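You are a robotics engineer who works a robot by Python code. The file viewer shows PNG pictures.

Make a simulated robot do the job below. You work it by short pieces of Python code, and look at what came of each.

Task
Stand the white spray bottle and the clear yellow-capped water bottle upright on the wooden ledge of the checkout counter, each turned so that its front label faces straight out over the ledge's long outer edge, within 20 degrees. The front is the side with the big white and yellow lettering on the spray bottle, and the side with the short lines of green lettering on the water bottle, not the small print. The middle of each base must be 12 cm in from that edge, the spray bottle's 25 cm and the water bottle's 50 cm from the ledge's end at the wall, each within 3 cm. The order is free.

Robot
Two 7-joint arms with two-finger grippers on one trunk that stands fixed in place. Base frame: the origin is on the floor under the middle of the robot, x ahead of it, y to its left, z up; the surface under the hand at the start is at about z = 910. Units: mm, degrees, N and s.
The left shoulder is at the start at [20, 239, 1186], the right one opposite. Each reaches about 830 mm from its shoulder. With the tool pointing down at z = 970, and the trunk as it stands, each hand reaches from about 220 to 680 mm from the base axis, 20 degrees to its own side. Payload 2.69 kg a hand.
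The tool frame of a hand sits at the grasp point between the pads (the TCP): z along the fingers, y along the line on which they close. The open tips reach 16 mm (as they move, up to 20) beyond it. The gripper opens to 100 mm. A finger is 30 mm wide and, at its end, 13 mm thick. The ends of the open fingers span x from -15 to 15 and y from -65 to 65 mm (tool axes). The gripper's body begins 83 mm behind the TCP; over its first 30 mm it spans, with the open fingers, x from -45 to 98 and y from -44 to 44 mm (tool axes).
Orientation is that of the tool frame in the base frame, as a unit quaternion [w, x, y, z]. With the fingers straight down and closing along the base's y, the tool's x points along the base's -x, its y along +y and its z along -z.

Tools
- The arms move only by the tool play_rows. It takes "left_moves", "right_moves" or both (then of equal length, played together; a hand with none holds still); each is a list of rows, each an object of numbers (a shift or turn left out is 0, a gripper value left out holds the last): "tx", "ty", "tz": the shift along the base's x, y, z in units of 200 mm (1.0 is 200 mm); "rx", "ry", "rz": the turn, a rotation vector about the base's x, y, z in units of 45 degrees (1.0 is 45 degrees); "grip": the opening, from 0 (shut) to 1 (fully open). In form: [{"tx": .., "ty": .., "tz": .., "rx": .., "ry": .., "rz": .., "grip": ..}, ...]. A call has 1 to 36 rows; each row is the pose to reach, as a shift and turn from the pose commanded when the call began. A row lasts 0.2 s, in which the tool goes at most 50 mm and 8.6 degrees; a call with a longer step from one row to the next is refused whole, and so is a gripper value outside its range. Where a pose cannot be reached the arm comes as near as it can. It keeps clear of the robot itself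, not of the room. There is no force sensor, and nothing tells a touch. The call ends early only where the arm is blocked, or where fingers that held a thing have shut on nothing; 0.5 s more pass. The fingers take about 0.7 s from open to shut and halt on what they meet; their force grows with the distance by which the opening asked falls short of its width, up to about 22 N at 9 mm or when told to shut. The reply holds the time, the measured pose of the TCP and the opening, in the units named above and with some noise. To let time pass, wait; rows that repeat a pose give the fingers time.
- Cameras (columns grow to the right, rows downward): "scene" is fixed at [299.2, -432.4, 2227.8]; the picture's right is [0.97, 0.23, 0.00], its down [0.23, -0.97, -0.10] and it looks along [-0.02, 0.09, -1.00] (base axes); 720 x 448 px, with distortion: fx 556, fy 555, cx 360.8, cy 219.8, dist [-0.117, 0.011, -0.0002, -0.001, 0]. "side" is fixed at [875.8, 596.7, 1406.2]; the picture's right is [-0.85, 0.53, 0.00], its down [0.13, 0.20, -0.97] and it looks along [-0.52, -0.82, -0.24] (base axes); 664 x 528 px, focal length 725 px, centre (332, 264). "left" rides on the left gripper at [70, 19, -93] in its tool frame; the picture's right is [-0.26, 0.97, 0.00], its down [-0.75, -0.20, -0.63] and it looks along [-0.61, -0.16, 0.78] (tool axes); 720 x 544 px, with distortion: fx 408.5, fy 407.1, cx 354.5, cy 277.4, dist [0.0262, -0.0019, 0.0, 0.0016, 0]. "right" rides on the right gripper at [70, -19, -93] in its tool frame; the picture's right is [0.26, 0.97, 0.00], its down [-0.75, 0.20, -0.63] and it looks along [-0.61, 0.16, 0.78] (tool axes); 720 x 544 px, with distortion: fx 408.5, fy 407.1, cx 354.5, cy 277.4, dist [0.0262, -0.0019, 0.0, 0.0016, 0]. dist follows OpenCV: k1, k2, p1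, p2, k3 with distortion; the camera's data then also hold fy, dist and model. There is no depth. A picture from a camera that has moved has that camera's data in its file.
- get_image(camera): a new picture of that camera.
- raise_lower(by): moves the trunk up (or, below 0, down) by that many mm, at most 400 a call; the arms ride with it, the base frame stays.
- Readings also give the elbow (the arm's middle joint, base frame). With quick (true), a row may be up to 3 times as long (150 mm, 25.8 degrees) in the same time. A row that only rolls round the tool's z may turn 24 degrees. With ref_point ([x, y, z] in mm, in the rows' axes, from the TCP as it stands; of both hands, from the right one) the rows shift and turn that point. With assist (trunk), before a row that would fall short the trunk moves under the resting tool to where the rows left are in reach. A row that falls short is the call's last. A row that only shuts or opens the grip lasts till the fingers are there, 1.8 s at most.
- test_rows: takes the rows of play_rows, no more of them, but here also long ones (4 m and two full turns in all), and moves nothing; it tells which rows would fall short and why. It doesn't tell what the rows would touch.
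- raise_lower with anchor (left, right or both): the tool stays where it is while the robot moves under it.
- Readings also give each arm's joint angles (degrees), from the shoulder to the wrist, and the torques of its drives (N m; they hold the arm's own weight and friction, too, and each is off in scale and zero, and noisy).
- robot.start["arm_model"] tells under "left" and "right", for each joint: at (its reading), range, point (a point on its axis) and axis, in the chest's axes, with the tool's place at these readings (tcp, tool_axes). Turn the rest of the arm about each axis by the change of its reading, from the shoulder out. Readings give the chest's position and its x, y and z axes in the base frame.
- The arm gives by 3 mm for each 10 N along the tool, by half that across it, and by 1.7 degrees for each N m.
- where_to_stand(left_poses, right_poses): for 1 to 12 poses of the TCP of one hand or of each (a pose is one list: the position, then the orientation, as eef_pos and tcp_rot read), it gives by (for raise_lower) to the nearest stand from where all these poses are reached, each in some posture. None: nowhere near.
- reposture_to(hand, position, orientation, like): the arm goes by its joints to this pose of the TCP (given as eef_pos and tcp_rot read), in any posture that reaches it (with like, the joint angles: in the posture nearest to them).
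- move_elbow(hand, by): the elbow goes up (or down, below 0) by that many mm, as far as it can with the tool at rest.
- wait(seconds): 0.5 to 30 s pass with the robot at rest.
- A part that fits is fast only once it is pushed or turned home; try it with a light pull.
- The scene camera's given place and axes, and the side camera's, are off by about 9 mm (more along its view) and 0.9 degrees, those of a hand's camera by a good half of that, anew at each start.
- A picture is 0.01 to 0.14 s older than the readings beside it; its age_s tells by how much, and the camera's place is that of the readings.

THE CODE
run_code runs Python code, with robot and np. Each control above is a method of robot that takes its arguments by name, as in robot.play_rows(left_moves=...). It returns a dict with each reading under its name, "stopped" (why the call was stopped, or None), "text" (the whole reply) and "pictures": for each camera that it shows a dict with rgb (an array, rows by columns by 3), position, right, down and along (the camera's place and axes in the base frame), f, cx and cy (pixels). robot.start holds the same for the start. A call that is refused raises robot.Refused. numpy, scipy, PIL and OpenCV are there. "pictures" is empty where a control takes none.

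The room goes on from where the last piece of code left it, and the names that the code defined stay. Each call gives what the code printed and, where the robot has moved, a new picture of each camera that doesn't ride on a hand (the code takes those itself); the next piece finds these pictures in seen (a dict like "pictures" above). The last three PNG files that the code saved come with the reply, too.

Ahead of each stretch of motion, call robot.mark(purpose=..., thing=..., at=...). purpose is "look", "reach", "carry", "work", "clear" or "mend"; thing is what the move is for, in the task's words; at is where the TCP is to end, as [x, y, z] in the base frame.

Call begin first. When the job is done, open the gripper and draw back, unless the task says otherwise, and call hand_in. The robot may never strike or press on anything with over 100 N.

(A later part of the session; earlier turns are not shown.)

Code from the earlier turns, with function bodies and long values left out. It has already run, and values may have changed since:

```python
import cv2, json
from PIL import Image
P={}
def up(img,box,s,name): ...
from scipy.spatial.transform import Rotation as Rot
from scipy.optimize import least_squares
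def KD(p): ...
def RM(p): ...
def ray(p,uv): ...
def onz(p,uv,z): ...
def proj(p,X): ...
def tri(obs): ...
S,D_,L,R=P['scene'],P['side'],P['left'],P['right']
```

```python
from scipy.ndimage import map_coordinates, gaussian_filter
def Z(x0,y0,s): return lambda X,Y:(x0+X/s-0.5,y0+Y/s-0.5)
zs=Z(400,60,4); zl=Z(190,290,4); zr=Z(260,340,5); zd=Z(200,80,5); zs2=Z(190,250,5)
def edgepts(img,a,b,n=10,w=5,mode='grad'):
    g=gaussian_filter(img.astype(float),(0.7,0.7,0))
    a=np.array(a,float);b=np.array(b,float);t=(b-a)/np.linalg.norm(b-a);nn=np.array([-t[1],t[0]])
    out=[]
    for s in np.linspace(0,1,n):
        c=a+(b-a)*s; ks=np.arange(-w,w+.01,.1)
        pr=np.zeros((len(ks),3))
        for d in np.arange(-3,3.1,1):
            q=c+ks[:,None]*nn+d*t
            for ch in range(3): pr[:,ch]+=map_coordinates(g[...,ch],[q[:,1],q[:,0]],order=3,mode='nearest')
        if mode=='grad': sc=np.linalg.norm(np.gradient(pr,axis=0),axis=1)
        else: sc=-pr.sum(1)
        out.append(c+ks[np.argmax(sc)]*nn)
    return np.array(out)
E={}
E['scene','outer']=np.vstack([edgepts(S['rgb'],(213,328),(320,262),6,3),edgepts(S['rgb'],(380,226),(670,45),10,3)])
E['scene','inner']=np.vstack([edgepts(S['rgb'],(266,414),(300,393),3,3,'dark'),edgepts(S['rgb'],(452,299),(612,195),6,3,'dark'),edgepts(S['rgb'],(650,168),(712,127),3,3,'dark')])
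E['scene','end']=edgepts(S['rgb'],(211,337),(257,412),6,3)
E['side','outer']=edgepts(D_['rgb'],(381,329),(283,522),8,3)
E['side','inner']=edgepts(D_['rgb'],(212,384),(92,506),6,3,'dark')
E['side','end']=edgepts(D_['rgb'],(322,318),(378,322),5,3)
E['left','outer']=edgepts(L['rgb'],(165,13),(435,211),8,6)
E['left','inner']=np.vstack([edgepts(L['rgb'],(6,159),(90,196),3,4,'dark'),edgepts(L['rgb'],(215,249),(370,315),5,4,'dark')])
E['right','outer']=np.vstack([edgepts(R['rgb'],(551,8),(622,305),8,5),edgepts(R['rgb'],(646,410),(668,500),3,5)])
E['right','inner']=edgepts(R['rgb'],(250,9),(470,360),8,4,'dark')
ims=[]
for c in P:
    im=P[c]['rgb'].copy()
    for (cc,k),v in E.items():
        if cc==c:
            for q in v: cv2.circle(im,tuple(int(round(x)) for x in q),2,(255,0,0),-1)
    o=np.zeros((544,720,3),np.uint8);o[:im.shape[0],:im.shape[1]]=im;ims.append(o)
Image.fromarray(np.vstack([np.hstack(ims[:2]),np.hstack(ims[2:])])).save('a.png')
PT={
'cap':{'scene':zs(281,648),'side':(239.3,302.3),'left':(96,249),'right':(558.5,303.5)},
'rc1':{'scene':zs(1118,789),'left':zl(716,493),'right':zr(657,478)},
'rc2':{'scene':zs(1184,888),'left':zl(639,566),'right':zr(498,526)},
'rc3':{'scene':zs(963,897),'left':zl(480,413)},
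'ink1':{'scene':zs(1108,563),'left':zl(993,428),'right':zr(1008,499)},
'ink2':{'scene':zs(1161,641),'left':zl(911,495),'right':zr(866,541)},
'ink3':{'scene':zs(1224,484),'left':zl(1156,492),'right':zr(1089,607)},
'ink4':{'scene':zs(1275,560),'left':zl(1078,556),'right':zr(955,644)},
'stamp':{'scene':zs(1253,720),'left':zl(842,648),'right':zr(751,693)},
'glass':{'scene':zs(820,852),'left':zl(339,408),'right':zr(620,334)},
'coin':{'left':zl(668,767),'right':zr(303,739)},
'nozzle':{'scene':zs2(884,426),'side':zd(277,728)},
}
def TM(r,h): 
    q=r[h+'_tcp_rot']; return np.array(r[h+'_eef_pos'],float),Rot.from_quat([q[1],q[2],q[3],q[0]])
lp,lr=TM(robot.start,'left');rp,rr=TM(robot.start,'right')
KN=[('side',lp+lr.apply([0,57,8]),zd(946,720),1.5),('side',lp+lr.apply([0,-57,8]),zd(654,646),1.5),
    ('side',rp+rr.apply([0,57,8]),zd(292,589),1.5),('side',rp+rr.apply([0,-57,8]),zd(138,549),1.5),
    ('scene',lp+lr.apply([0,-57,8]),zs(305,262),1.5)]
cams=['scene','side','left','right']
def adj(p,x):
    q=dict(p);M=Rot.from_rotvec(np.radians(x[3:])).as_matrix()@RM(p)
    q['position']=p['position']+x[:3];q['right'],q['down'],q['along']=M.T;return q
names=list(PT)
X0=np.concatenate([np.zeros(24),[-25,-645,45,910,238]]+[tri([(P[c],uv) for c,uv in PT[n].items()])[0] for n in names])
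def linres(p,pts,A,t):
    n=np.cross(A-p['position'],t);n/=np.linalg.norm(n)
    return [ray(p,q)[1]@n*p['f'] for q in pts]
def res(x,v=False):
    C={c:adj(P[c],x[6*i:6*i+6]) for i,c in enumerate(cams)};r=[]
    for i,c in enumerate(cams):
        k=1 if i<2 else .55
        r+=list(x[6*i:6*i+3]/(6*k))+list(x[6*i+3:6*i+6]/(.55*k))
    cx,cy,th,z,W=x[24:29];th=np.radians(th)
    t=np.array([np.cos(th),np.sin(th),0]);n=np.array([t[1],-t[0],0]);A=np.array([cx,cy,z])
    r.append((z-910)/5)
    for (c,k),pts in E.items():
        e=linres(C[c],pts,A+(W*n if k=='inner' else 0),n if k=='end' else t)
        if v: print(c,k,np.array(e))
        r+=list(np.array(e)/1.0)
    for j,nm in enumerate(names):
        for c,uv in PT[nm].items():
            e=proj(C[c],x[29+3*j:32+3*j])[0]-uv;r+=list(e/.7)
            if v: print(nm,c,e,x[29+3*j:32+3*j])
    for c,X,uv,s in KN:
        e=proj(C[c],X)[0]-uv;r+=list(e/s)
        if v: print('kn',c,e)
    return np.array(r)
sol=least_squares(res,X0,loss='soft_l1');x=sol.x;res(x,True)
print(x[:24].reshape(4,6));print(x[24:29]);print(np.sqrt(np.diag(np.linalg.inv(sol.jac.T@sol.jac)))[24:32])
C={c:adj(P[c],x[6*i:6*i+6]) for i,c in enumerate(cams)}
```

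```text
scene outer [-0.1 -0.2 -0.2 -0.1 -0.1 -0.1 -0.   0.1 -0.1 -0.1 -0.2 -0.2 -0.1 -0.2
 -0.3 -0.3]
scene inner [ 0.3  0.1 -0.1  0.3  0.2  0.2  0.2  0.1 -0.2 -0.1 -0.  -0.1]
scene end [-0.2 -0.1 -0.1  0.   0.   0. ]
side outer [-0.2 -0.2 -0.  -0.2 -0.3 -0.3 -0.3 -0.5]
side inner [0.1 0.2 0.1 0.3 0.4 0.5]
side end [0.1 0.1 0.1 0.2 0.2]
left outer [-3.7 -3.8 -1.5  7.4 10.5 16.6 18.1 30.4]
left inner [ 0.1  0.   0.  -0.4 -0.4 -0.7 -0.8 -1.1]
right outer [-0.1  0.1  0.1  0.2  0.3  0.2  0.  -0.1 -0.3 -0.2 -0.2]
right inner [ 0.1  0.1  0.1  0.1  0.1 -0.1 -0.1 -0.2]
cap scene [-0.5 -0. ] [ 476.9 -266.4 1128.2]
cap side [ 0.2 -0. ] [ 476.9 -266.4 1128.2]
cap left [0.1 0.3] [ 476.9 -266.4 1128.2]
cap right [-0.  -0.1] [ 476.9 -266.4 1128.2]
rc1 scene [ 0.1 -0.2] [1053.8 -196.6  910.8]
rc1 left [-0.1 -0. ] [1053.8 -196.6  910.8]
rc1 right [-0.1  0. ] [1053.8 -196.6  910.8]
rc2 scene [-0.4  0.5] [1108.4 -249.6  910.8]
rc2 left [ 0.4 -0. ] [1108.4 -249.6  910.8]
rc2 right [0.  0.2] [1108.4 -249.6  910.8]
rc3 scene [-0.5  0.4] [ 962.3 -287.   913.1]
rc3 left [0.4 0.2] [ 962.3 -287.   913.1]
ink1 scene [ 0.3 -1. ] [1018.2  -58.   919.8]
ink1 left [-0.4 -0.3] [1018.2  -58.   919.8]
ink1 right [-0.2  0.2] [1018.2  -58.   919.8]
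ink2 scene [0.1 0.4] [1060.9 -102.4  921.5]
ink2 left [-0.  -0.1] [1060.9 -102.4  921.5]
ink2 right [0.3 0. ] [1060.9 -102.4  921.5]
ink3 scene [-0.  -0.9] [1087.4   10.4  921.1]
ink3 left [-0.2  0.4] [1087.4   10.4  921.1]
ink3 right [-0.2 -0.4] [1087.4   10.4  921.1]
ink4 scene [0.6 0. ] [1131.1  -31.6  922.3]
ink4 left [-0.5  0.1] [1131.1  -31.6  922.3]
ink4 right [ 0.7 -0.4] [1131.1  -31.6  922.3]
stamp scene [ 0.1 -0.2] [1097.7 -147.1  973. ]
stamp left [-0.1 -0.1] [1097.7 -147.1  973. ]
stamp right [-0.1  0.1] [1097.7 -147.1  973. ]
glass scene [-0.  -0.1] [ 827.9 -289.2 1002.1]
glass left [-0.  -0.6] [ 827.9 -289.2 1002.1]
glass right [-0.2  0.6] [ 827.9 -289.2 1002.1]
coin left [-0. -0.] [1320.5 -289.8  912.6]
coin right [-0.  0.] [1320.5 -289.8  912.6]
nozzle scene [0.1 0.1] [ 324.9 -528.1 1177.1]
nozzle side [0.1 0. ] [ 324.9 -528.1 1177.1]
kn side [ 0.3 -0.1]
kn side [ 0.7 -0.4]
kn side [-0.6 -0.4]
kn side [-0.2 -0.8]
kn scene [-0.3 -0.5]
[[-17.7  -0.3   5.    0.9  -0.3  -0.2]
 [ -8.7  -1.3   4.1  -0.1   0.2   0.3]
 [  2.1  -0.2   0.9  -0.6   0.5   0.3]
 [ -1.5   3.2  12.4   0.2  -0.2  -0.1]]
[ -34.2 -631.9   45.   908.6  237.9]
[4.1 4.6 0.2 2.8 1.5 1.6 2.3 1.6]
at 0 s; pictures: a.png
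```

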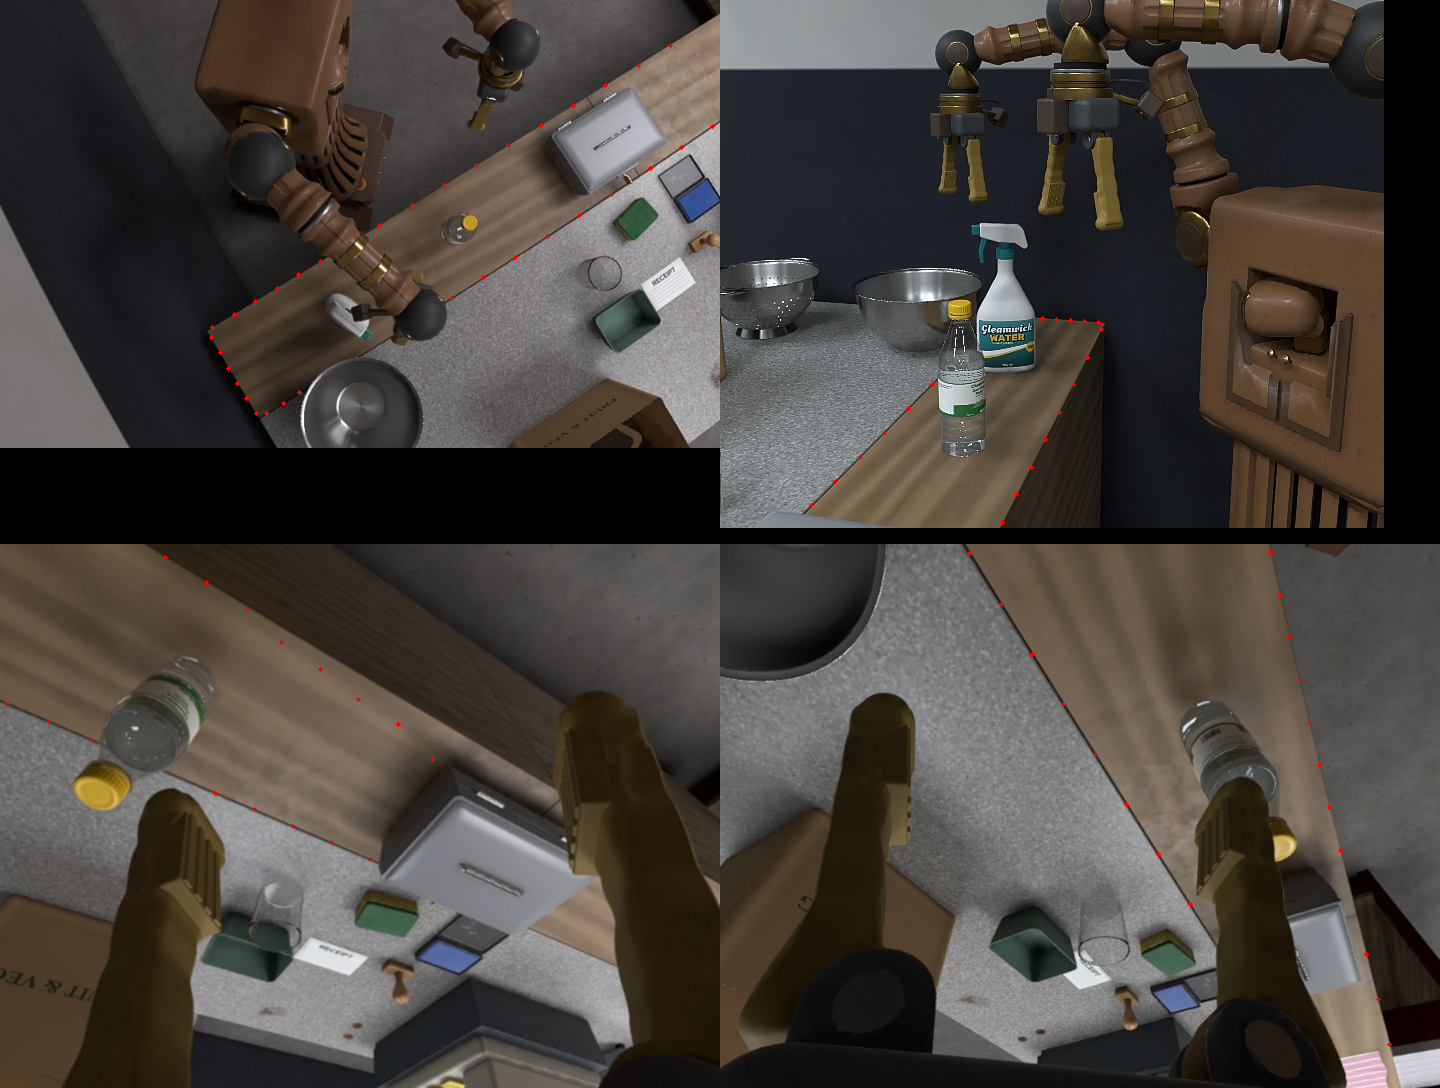

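```python
E['left','outer']=edgepts(L['rgb'],(165,12),(545,243),10,6)
sol=least_squares(res,X0,loss='soft_l1');x=sol.x;res(x,True)
print(x[:24].reshape(4,6));print(x[24:29]);print(np.sqrt(np.diag(np.linalg.inv(sol.jac.T@sol.jac)))[24:32])
C={c:adj(P[c],x[6*i:6*i+6]) for i,c in enumerate(cams)}
A=np.array([x[24],x[25],x[27]]);th=np.radians(x[26]);T=np.array([np.cos(th),np.sin(th),0]);N=np.array([T[1],-T[0],0])
def led(X): X=np.array(X)-A; return np.array([X@T,X@N,X[2]])
cap=x[29:32];print('cap',cap,led(cap))
za=Z(200,210,5)
for nm,uv in [('noz',zs2(897,436)),('hfront',zs2(865,411)),('seam',zs2(722,301)),('back',zs2(690,277))]:
    X=onz(C['scene'],uv,1180);print(nm,X,led(X))
hf=onz(C['scene'],zs2(865,411),1180);hb=onz(C['scene'],zs2(722,301),1180);dn=(hf-hb)/np.linalg.norm(hf-hb)
print('nozzle heading',np.degrees(np.arctan2(dn[1],dn[0])))
nf=np.array([-dn[1],dn[0],0])
def onpl(p,uv,X,n):
    o,d=ray(p,uv);return o+d*((X-o)@n)/(d@n)
for nm,uv in [('collarL',(382,215)),('collarR',(472,215)),('collar top',(427,190)),('collar bot',(427,243)),('neckL',(390,280)),('neckR',(466,280)),('neckbot',(428,310)),('bodyL',(286,540)),('bodyR',(577,530)),('baseR',(577,785)),('head top',(400,67)),('headbot',(425,163)),('head front bot',(302,135)),('tail',(540,185)),('trig',(312,265)),('trig back',(332,145)),('noz',(258,100))]:
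    X=onpl(C['side'],za(*uv),hf,nf);print(nm,X,led(X))
v=cap-C['side']['position'];v[2]=0;v/=np.linalg.norm(v)
for nm,uv in [('capL',(141,490)),('capR',(259,490)),('capbot',(141,535)),('bodyL',(91,850)),('bodyR',(329,850)),('baseL',(109,1190)),('baseR',(329,1180))]:
    X=onpl(C['side'],za(*uv),cap,v);print(nm,X,led(X),np.linalg.norm((X-cap)[:2]))
print('targets',A+250*T+120*N,A+500*T+120*N)
```

```text
scene outer [-0.1 -0.2 -0.2 -0.1 -0.1 -0.   0.1  0.2  0.1  0.  -0.   0.   0.1  0.
 -0.  -0.1]
scene inner [ 0.3  0.1 -0.2  0.2  0.   0.1  0.  -0.1 -0.3 -0.3 -0.2 -0.2]
scene end [-0.1 -0.  -0.   0.   0.  -0. ]
side outer [-0.2 -0.1  0.1 -0.1 -0.1 -0.1 -0.  -0.2]
side inner [-0.1  0.1 -0.   0.1  0.2  0.2]
side end [0.  0.  0.1 0.1 0.2]
left outer [-0.3 -0.3 -0.2 -0.  -0.  -0.   0.1  0.2  0.2  0.4]
left inner [-0.1 -0.1  0.   0.   0.2  0.1  0.  -0.1]
right outer [ 0.   0.1  0.2  0.3  0.3  0.2  0.1 -0.  -0.2 -0.1 -0.2]
right inner [ 0.   0.   0.1  0.   0.  -0.1 -0.1 -0.2]
cap scene [-0.1 -0.2] [ 477.3 -265.2 1128.3]
cap side [ 0.2 -0. ] [ 477.3 -265.2 1128.3]
cap left [0.  0.1] [ 477.3 -265.2 1128.3]
cap right [-0.1 -0. ] [ 477.3 -265.2 1128.3]
rc1 scene [ 0.1 -0.3] [1048.4 -197.2  913.2]
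rc1 left [-0.1 -0. ] [1048.4 -197.2  913.2]
rc1 right [-0.1 -0. ] [1048.4 -197.2  913.2]
rc2 scene [-0.3  0.5] [1103.  -249.8  912.6]
rc2 left [ 0.3 -0. ] [1103.  -249.8  912.6]
rc2 right [0.1 0.2] [1103.  -249.8  912.6]
rc3 scene [-0.4  0.3] [ 958.5 -286.7  914.2]
rc3 left [0.3 0.2] [ 958.5 -286.7  914.2]
ink1 scene [ 0.2 -0.8] [1012.   -60.2  923.6]
ink1 left [-0.3 -0.4] [1012.   -60.2  923.6]
ink1 right [-0.2  0.3] [1012.   -60.2  923.6]
ink2 scene [0.1 0.5] [1054.7 -104.   924.7]
ink2 left [ 0.  -0.1] [1054.7 -104.   924.7]
ink2 right [0.3 0.1] [1054.7 -104.   924.7]
ink3 scene [-0.1 -0.6] [1080.2    7.2  925.4]
ink3 left [-0.   0.4] [1080.2    7.2  925.4]
ink3 right [-0.3 -0.3] [1080.2    7.2  925.4]
ink4 scene [0.5 0.1] [1123.7  -34.1  926.2]
ink4 left [-0.4  0. ] [1123.7  -34.1  926.2]
ink4 right [ 0.7 -0.3] [1123.7  -34.1  926.2]
stamp scene [-0.1 -0. ] [1091.8 -148.5  975.2]
stamp left [0.1 0.1] [1091.8 -148.5  975.2]
stamp right [-0.1 -0. ] [1091.8 -148.5  975.2]
glass scene [-0.  -0.1] [ 825.4 -289.  1002.8]
glass left [-0.  -0.2] [ 825.4 -289.  1002.8]
glass right [-0.1  0.2] [ 825.4 -289.  1002.8]
coin left [-0. -0.] [1314.2 -289.8  913.7]
coin right [-0.  0.] [1314.2 -289.8  913.7]
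nozzle scene [0. 0.] [ 324.8 -527.2 1177.8]
nozzle side [0. 0.] [ 324.8 -527.2 1177.8]
kn side [ 0.1 -0.1]
kn side [ 0.5 -0.3]
kn side [-0.7 -0.1]
kn side [-0.3 -0.4]
kn scene [-0.7 -0.2]
[[-10.8   1.    5.8   0.8   0.   -0.3]
 [ -5.7   1.1   3.4  -0.1   0.4   0.2]
 [  4.7  -5.6  -3.3  -0.3   0.4   0.3]
 [ -1.4   2.4  13.5   0.4   0.   -0.1]]
[ -36.3 -631.4   45.   909.6  238.3]
[4.  4.6 0.2 2.7 1.5 1.7 2.3 1.6]
cap [ 477.3 -265.2 1128.3] [622.  104.7 218.8]
noz [ 330.3 -529.5 1180. ] [331.1 187.4 270.4]
hfront [ 316.5 -523.2 1180. ] [325.8 173.1 270.4]
seam [ 254.7 -495.6 1180. ] [301.7 109.9 270.4]
back [ 240.9 -489.6 1180. ] [296.2  95.9 270.4]
nozzle heading -24.114703603378207
collarL [ 292.3 -512.4 1128. ] [316.4 148.4 218.5]
collarR [ 263.3 -499.4 1127.2] [305.1 118.7 217.6]
collar top [ 277.7 -505.9 1136.7] [310.7 133.5 227.1]
collar bot [ 277.9 -505.9 1117.5] [310.8 133.7 207.9]
neckL [ 290.  -511.4 1104.4] [315.5 146.1 194.8]
neckR [ 265.4 -500.3 1103.6] [305.9 120.9 194. ]
neckbot [ 277.8 -505.9 1093. ] [310.7 133.6 183.5]
bodyL [ 325.2 -527.1 1009.4] [329.2 182.1  99.8]
bodyR [ 229.3 -484.2 1009.1] [291.8  83.9  99.5]
baseR [ 229.4 -484.2  910.5] [291.9  84.    0.9]
head top [ 285.9 -509.5 1180.9] [313.9 141.9 271.3]
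headbot [ 278.3 -506.1 1146.4] [310.9 134.  236.8]
head front bot [ 317.5 -523.6 1157.4] [326.2 174.1 247.9]
tail [ 241.2 -489.5 1137.5] [296.5  96.  227.9]
trig [ 315.  -522.6 1110.6] [325.3 171.7 201.1]
trig back [ 308.  -519.4 1153.6] [322.5 164.4 244.1]
noz [ 331.2 -529.8 1170.2] [331.5 188.2 260.7]
capL [ 491.8 -271.8 1121.5] [627.6 119.6 212. ] 15.941882799681254
capR [ 463.  -258.7 1120.4] [616.5  90.  210.8] 15.720870855625838
capbot [ 492.2 -272.  1108.8] [627.7 120.  199.2] 16.311415216130147
bodyL [ 507.  -278.8 1018.3] [633.4 135.2 108.7] 32.615534643761464
bodyR [ 447.4 -251.6 1015. ] [610.5  73.9 105.5] 32.84547705751629
baseL [ 505.4 -278.   915.3] [632.8 133.6   5.7] 30.901199989738686
baseR [ 449.  -252.3  914.4] [611.1  75.5   4.9] 31.124532599195835
targets [ 225.3 -539.3  909.6] [ 401.9 -362.4  909.6]
at 0 s; pictures: none, as the robot has not moved
```

```python
def unwrap(p,c,r=32.7,z0=975,z1=1035,a0=0,a1=360,s=4):
    an=np.radians(np.arange(a0,a1,1/s));zz=np.arange(z1,z0,-1/(s*1.2))
    aa,Zg=np.meshgrid(an,zz)
    X=np.stack([c[0]+r*np.cos(aa),c[1]+r*np.sin(aa),Zg],-1)
    uv=proj(p,X.reshape(-1,3)).reshape(*aa.shape,2).astype(np.float32)
    im=cv2.remap(p['rgb'],uv[...,0],uv[...,1],cv2.INTER_CUBIC)
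    vis=((p['position']-X)[...,0]*np.cos(aa)+(p['position']-X)[...,1]*np.sin(aa))>0
    im[~vis]=0
    for a in range(a0,a1,15):
        cv2.line(im,((a-a0)*s,0),((a-a0)*s,10),(255,0,0),1);cv2.putText(im,str(a),((a-a0)*s-10,22),0,.4,(255,255,0))
    return im
Image.fromarray(np.vstack([unwrap(C[c],cap,z0=965) for c in ['side','left','right']])).save('a.png')
def quat(yaw):
    q=(Rot.from_euler('z',yaw,degrees=True)*Rot.from_quat([0,1,0,0])).as_quat();return [q[3],q[0],q[1],q[2]]
cur=np.array([381.1,-458.2,1254.6,0.])
def row(p,g=None):
    d=np.array(p,float)-cur
    r=dict(tx=d[0]/200,ty=d[1]/200,tz=d[2]/200,rz=d[3]/45)
    if g is not None: r['grip']=float(g)
    return r
way=[(277.5,-505.8,1225,-24),(277.5,-505.8,1158,-24),(277.5,-505.8,1185,-24),(225.3,-539.3,1185,45),(225.3,-539.3,1158,45),(225.3,-539.3,1230,45),(477,-265,1190,20),(477,-265,1115,20),(402,-362,1140,43),(402,-362,1115,43),(402,-362,1250,43)]
print(robot.test_rows(right_moves=[row(w) for w in way])['text'])
```

```text
every row is in reach
at 0 s; pictures: scene, side, a.png
```

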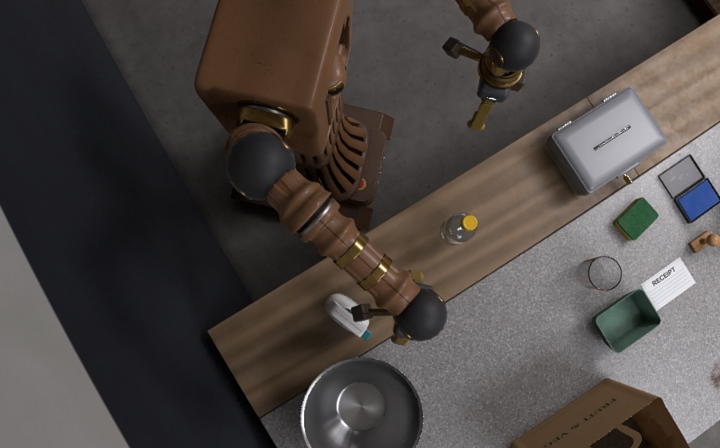

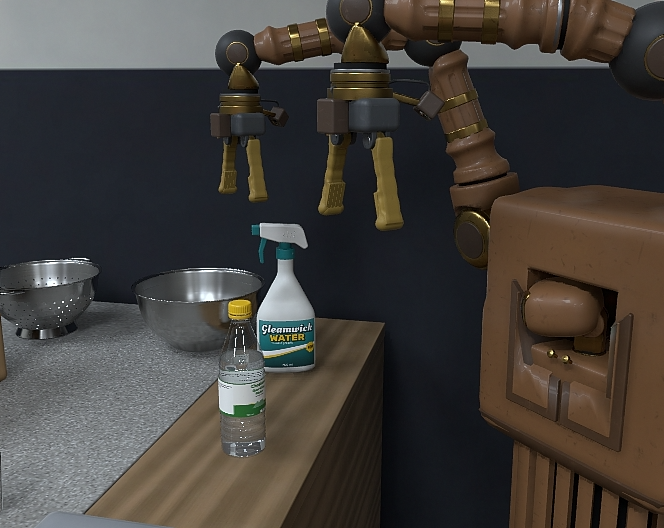

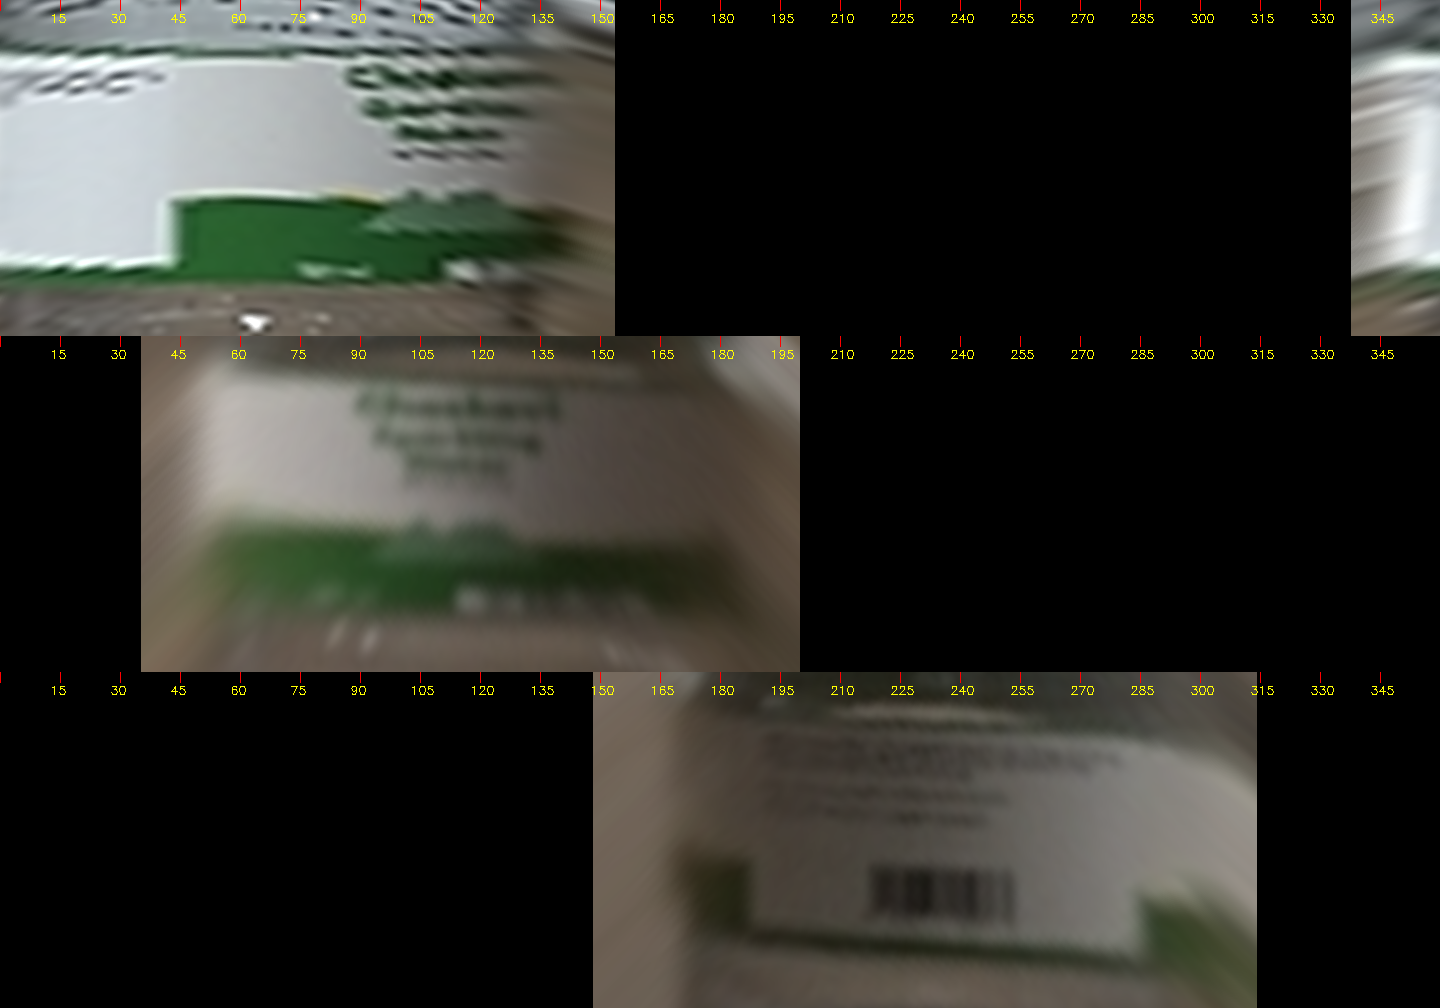

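```python
last=robot.start
def play(poses,grips=None):
    global cur,last
    rows=[row(p,None if grips is None else grips[i]) for i,p in enumerate(poses)]
    rows=[{k:float(v) for k,v in r.items()} for r in rows]
    last=robot.play_rows(right_moves=rows)
    cur=np.array(poses[-1],float)
    print('stopped',last['stopped'],{k:last[k] for k in last if k.startswith('right') or k in('t','chest position')})
    return last
def ss(u): u=np.clip(u,0,1); return u*u*(3-2*u)
def line(goal,n):
    goal=np.array(goal,float);return [cur+(goal-cur)*ss((i+1)/n) for i in range(n)]
def snap(c):
    p=robot.get_image(camera=c)['pictures'][c]
    i=cams.index(c);d=x[6*i:6*i+6]
    if i<2: return adj(p,d)
    M=RM(p)@RM(P[c]).T
    return adj(p,np.concatenate([M@d[:3],M@d[3:]]))
robot.mark(purpose='reach',thing='white spray bottle',at=[277.5,-505.8,1158])
play(line((277.5,-505.8,1222,-24),6),list(np.linspace(1,.7,7)[1:]))
r1=snap('right');s1=snap('side');
im=r1['rgb'].copy()
for X in [hf,hb,(277.5,-505.8,1181)]:
    cv2.circle(im,tuple(int(round(v)) for v in proj(r1,np.array(X))[0]),3,(255,0,0),-1)
up(im,(0,0,720,544),2,'a.png')
```

```text
stopped None {'t': 2.5, 'right_eef_pos': [273.9, -504.0, 1223.7], 'right_tcp_rot': [0.002, 0.207, 0.978, 0.004], 'right_width': 70.2, 'right_joint angles': [168.4, -1.8, -57.7, 103.9, 12.6, -71.4, -37.2], 'right_joint torques': [6.95, -5.77, -1.2, -6.64, -0.07, -0.18, -0.01], 'right_elbow': [101.6, -256.3, 1498.5], "right joints allow a turn about the tool's z of": [250.0, -140.0], 'chest position': [19.2, -0.4, 1185.6]}
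at 2 s; pictures: scene, side, a.png
```

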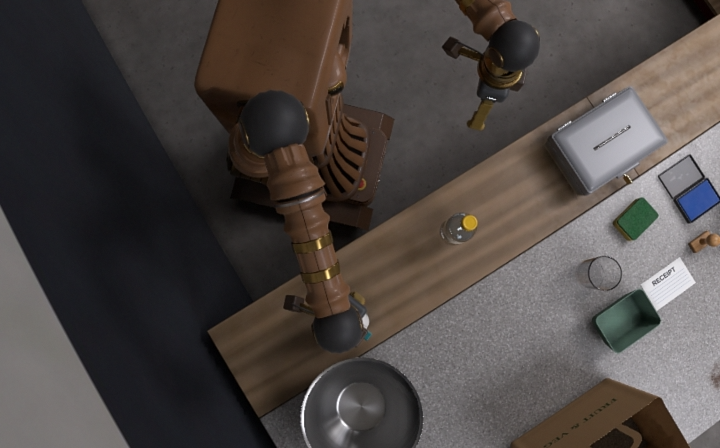

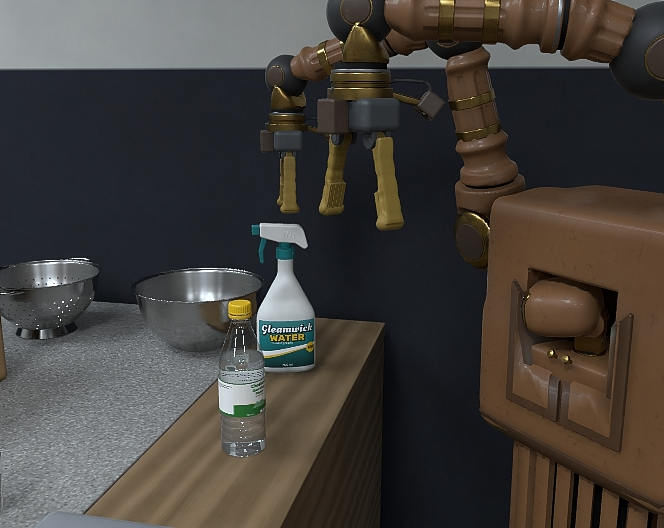

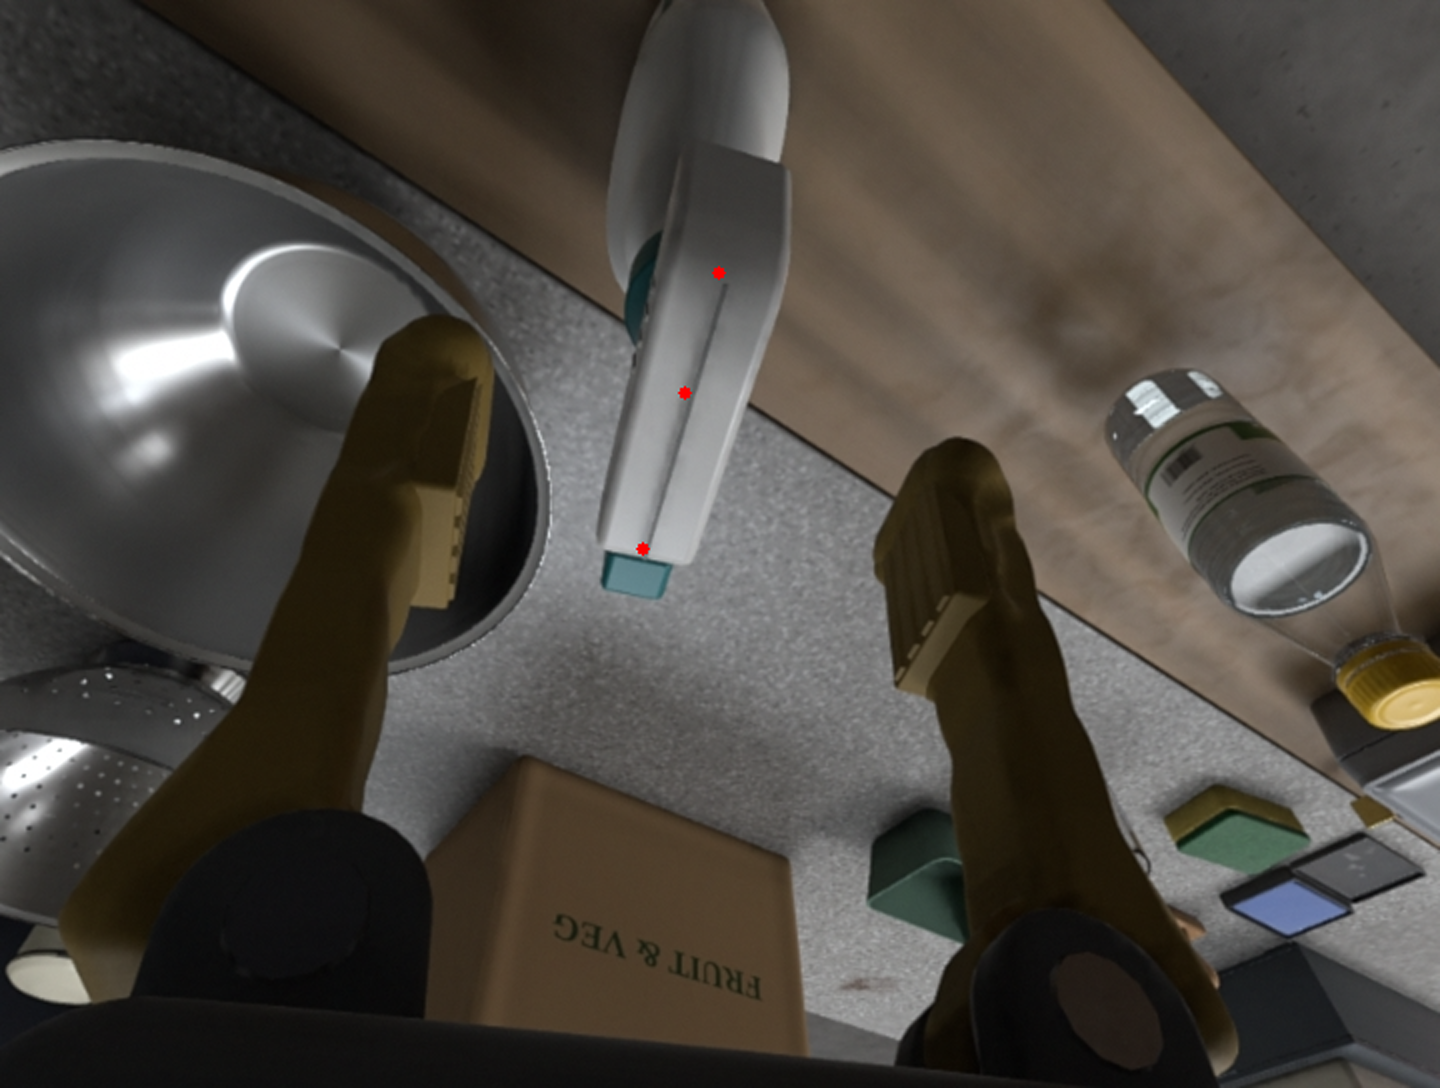

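```python
for i in range(2):
    r=robot.get_image(camera='right');print(r['text'])
r1=snap('right')
for uv in [(725,285),(648,555),(599,543),(695,563)]:
    print(onz(r1,Z(0,0,2)(*uv),1181))
```

```text
taken
taken
[ 256.9 -494.8 1181. ]
[ 317.7 -522.  1181. ]
[ 312.3 -532.4 1181. ]
[ 322.  -511.5 1181. ]
at 2 s; pictures: none, as the robot has not moved
```

```python
robot.mark(purpose='reach',thing='white spray bottle',at=[279,-505,1160])
ps=line((279,-505,1160,-24),5)
play(ps+[ps[-1]],[.7,.7,.65,.6,.55,0])
r2=snap('right');s2=snap('side')
up(r2['rgb'],(0,0,720,544),1.5,'a.png');up(s2['rgb'],(200,150,400,400),4,'b.png')
```

```text
stopped None {'t': 4.6, 'right_eef_pos': [276.6, -504.8, 1160.0], 'right_tcp_rot': [0.001, 0.206, 0.978, 0.002], 'right_width': 24.3, 'right_joint angles': [159.3, -2.8, -61.4, 111.6, 23.4, -62.1, -47.0], 'right_joint torques': [7.29, -5.09, -1.53, -6.32, 0.2, -0.12, 0.05], 'right_elbow': [149.7, -248.7, 1484.5], "right joints allow a turn about the tool's z of": [250.0, -140.0], 'chest position': [19.1, -0.4, 1186.1]}
at 5 s; pictures: scene, side, a.png, b.png
```

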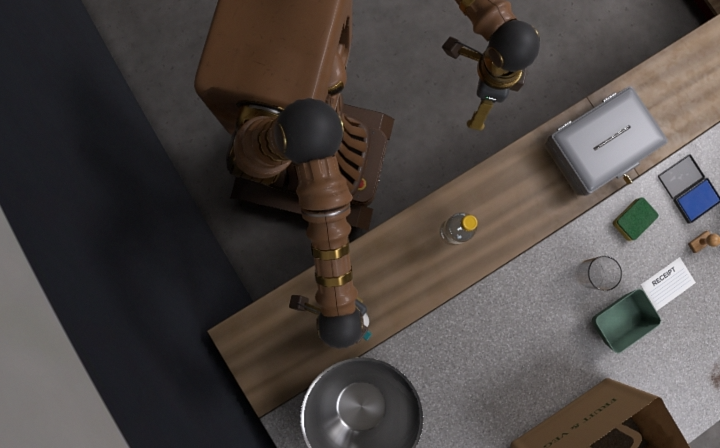

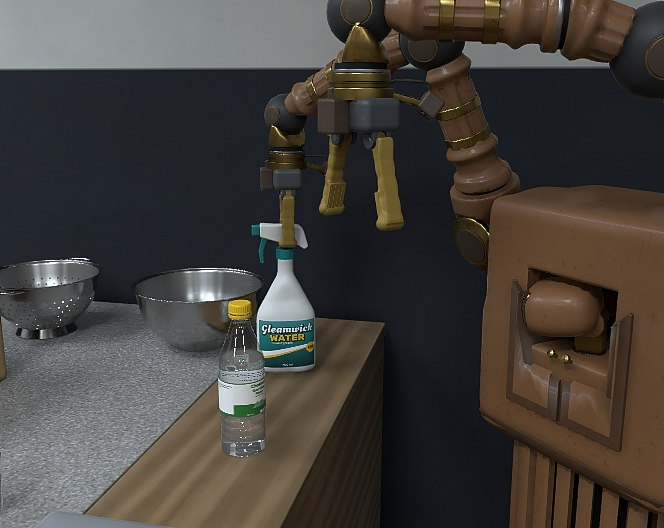

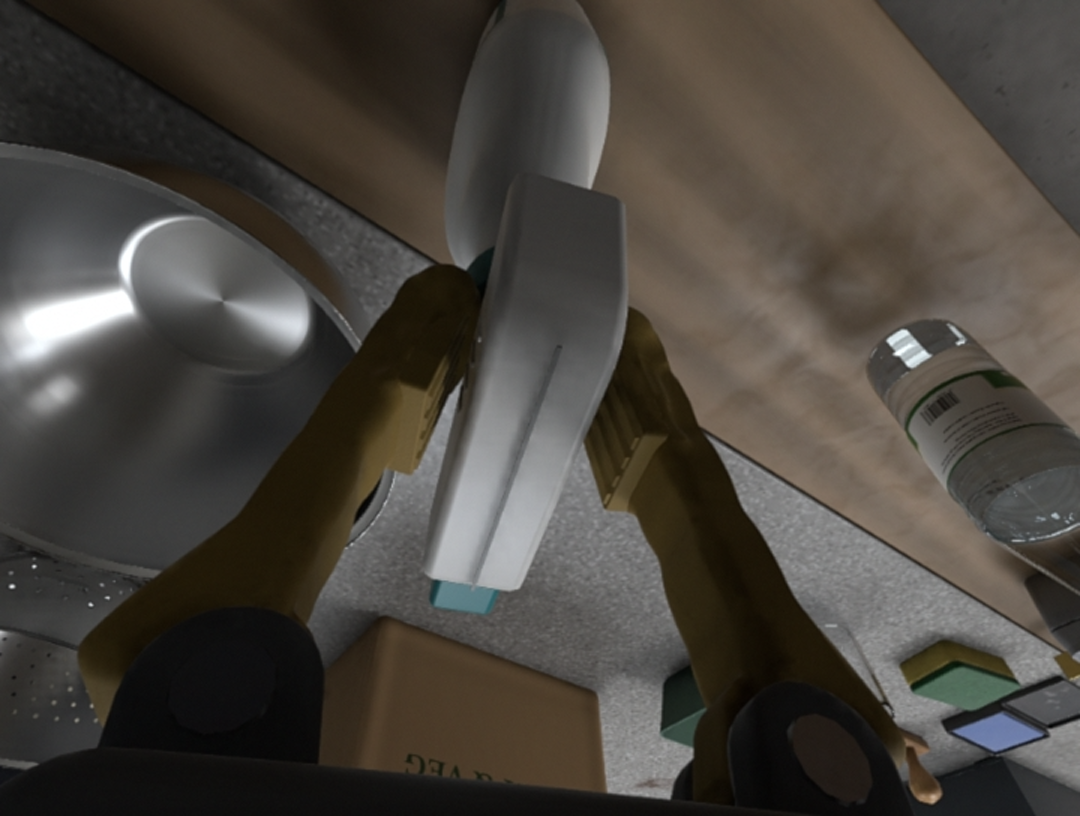

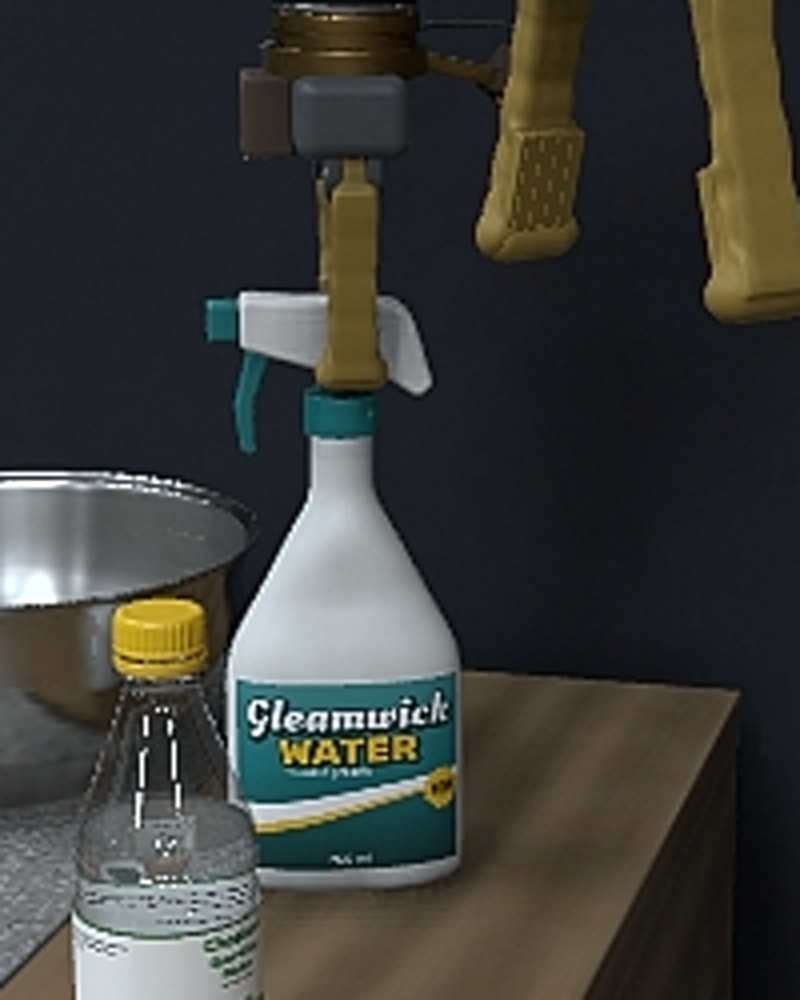

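```python
def arc(goal,h,n,n0,n1,nup,ndn):
    goal=np.array(goal,float);out=[]
    for i in range(1,n+1):
        p=cur+(goal-cur)*ss((i-n0)/(n1-n0))
        top=cur[2]+h
        p[2]=cur[2]+h*ss(i/nup)+(goal[2]-top)*ss((i-(n-ndn))/ndn)
        out.append(p)
    return out
robot.mark(purpose='carry',thing='white spray bottle',at=[226.5,-539.5,1160])
play(arc((226.5,-539.5,1173,45),24,16,2,16,4,4))
r3=snap('right');s3=snap('side')
up(r3['rgb'],(0,0,720,544),1.5,'a.png');up(s3['rgb'],(200,150,400,400),4,'b.png')
```

```text
stopped None {'t': 8.3, 'right_eef_pos': [223.9, -540.9, 1171.4], 'right_tcp_rot': [-0.001, -0.383, 0.924, 0.003], 'right_width': 24.3, 'right_joint angles': [158.2, -0.6, -72.4, 110.5, 24.0, -65.2, -126.8], 'right_joint torques': [7.67, -7.6, -3.16, -7.88, 0.02, -0.02, -0.05], 'right_elbow': [147.1, -260.9, 1481.1], "right joints allow a turn about the tool's z of": [330.0, -60.0], 'chest position': [20.2, -1.6, 1185.8]}
at 8 s; pictures: scene, side, a.png, b.png
```

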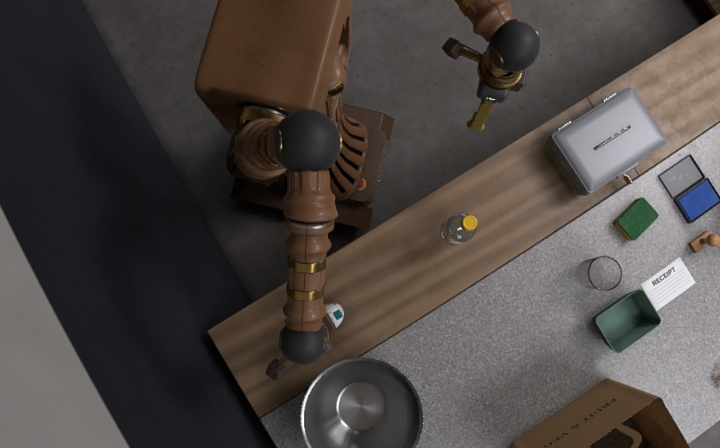

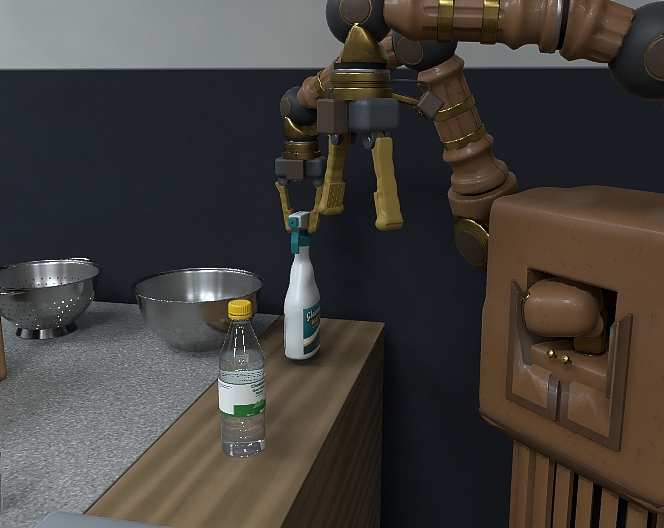

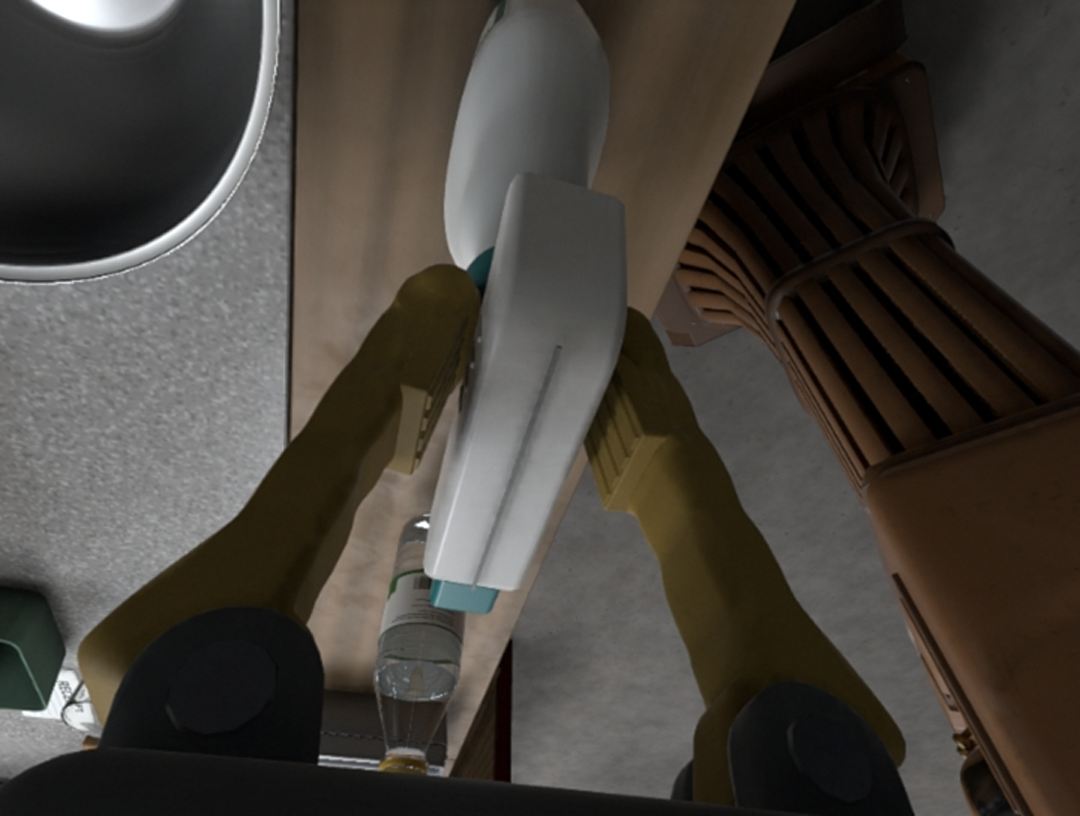

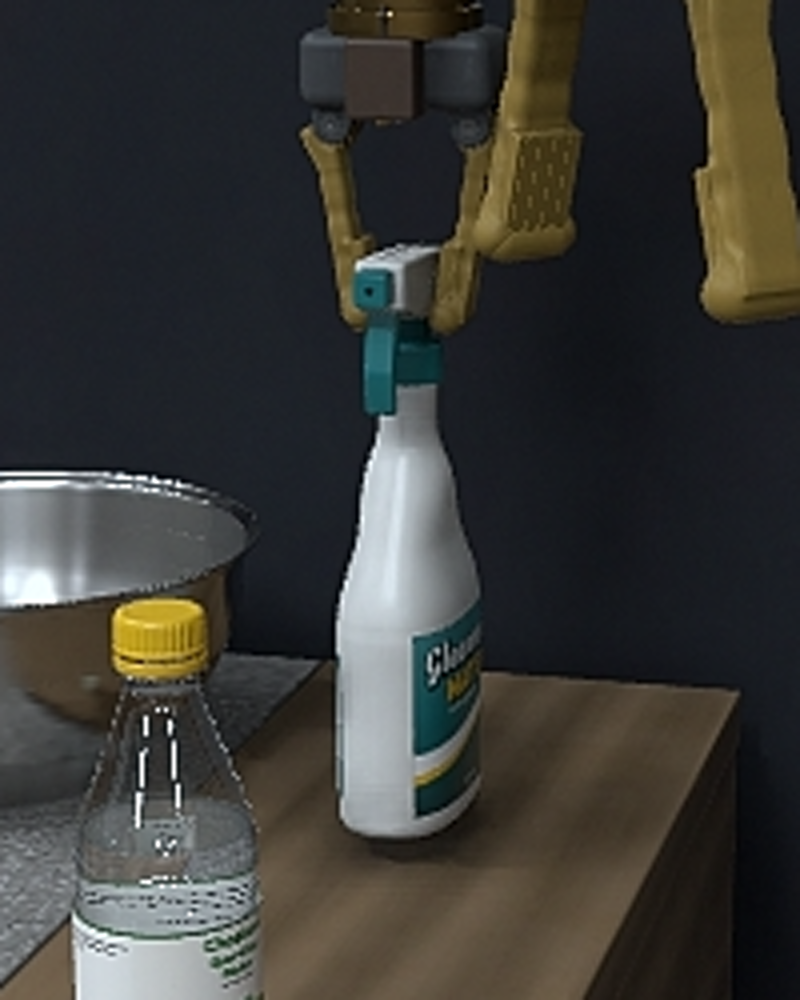

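```python
robot.mark(purpose='carry',thing='white spray bottle',at=[226.5,-539,1160])
play(line((226.5,-539,1159.7,45),3))
robot.mark(purpose='clear',thing='white spray bottle',at=[226.5,-539,1222])
play([cur.copy()]+line((226.5,-539,1222,45),3),[.7]*4)
r4=snap('right');s4=snap('side')
up(r4['rgb'],(0,0,720,544),1.5,'a.png');up(s4['rgb'],(200,150,400,400),4,'b.png')
way=[(477,-265,1175,45),(477,-265,1120,45),(402,-362,1145,65),(402,-362,1120,65),(402,-362,1250,65)]
print(robot.test_rows(right_moves=[row(w) for w in way])['text'])
```

```text
stopped None {'t': 9.2, 'right_eef_pos': [225.8, -540.1, 1161.2], 'right_tcp_rot': [-0.002, -0.383, 0.924, 0.001], 'right_width': 24.3, 'right_joint angles': [157.9, 0.1, -71.7, 111.9, 24.4, -62.8, -127.1], 'right_joint torques': [8.19, -7.35, -2.54, -6.85, 0.04, -0.09, -0.03], 'right_elbow': [151.2, -267.0, 1479.1], "right joints allow a turn about the tool's z of": [330.0, -60.0], 'chest position': [20.1, -1.3, 1185.8]}
stopped None {'t': 11.2, 'right_eef_pos': [223.8, -537.9, 1222.9], 'right_tcp_rot': [-0.002, -0.383, 0.924, 0.001], 'right_width': 70.0, 'right_joint angles': [157.7, -3.5, -77.1, 104.4, 24.1, -75.1, -127.6], 'right_joint torques': [6.34, -5.96, -2.67, -6.32, 0.06, -0.14, -0.05], 'right_elbow': [147.7, -248.6, 1481.8], "right joints allow a turn about the tool's z of": [330.0, -60.0], 'chest position': [20.3, -0.8, 1186.3]}
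every row is in reach
at 11 s; pictures: scene, side, a.png, b.png
```

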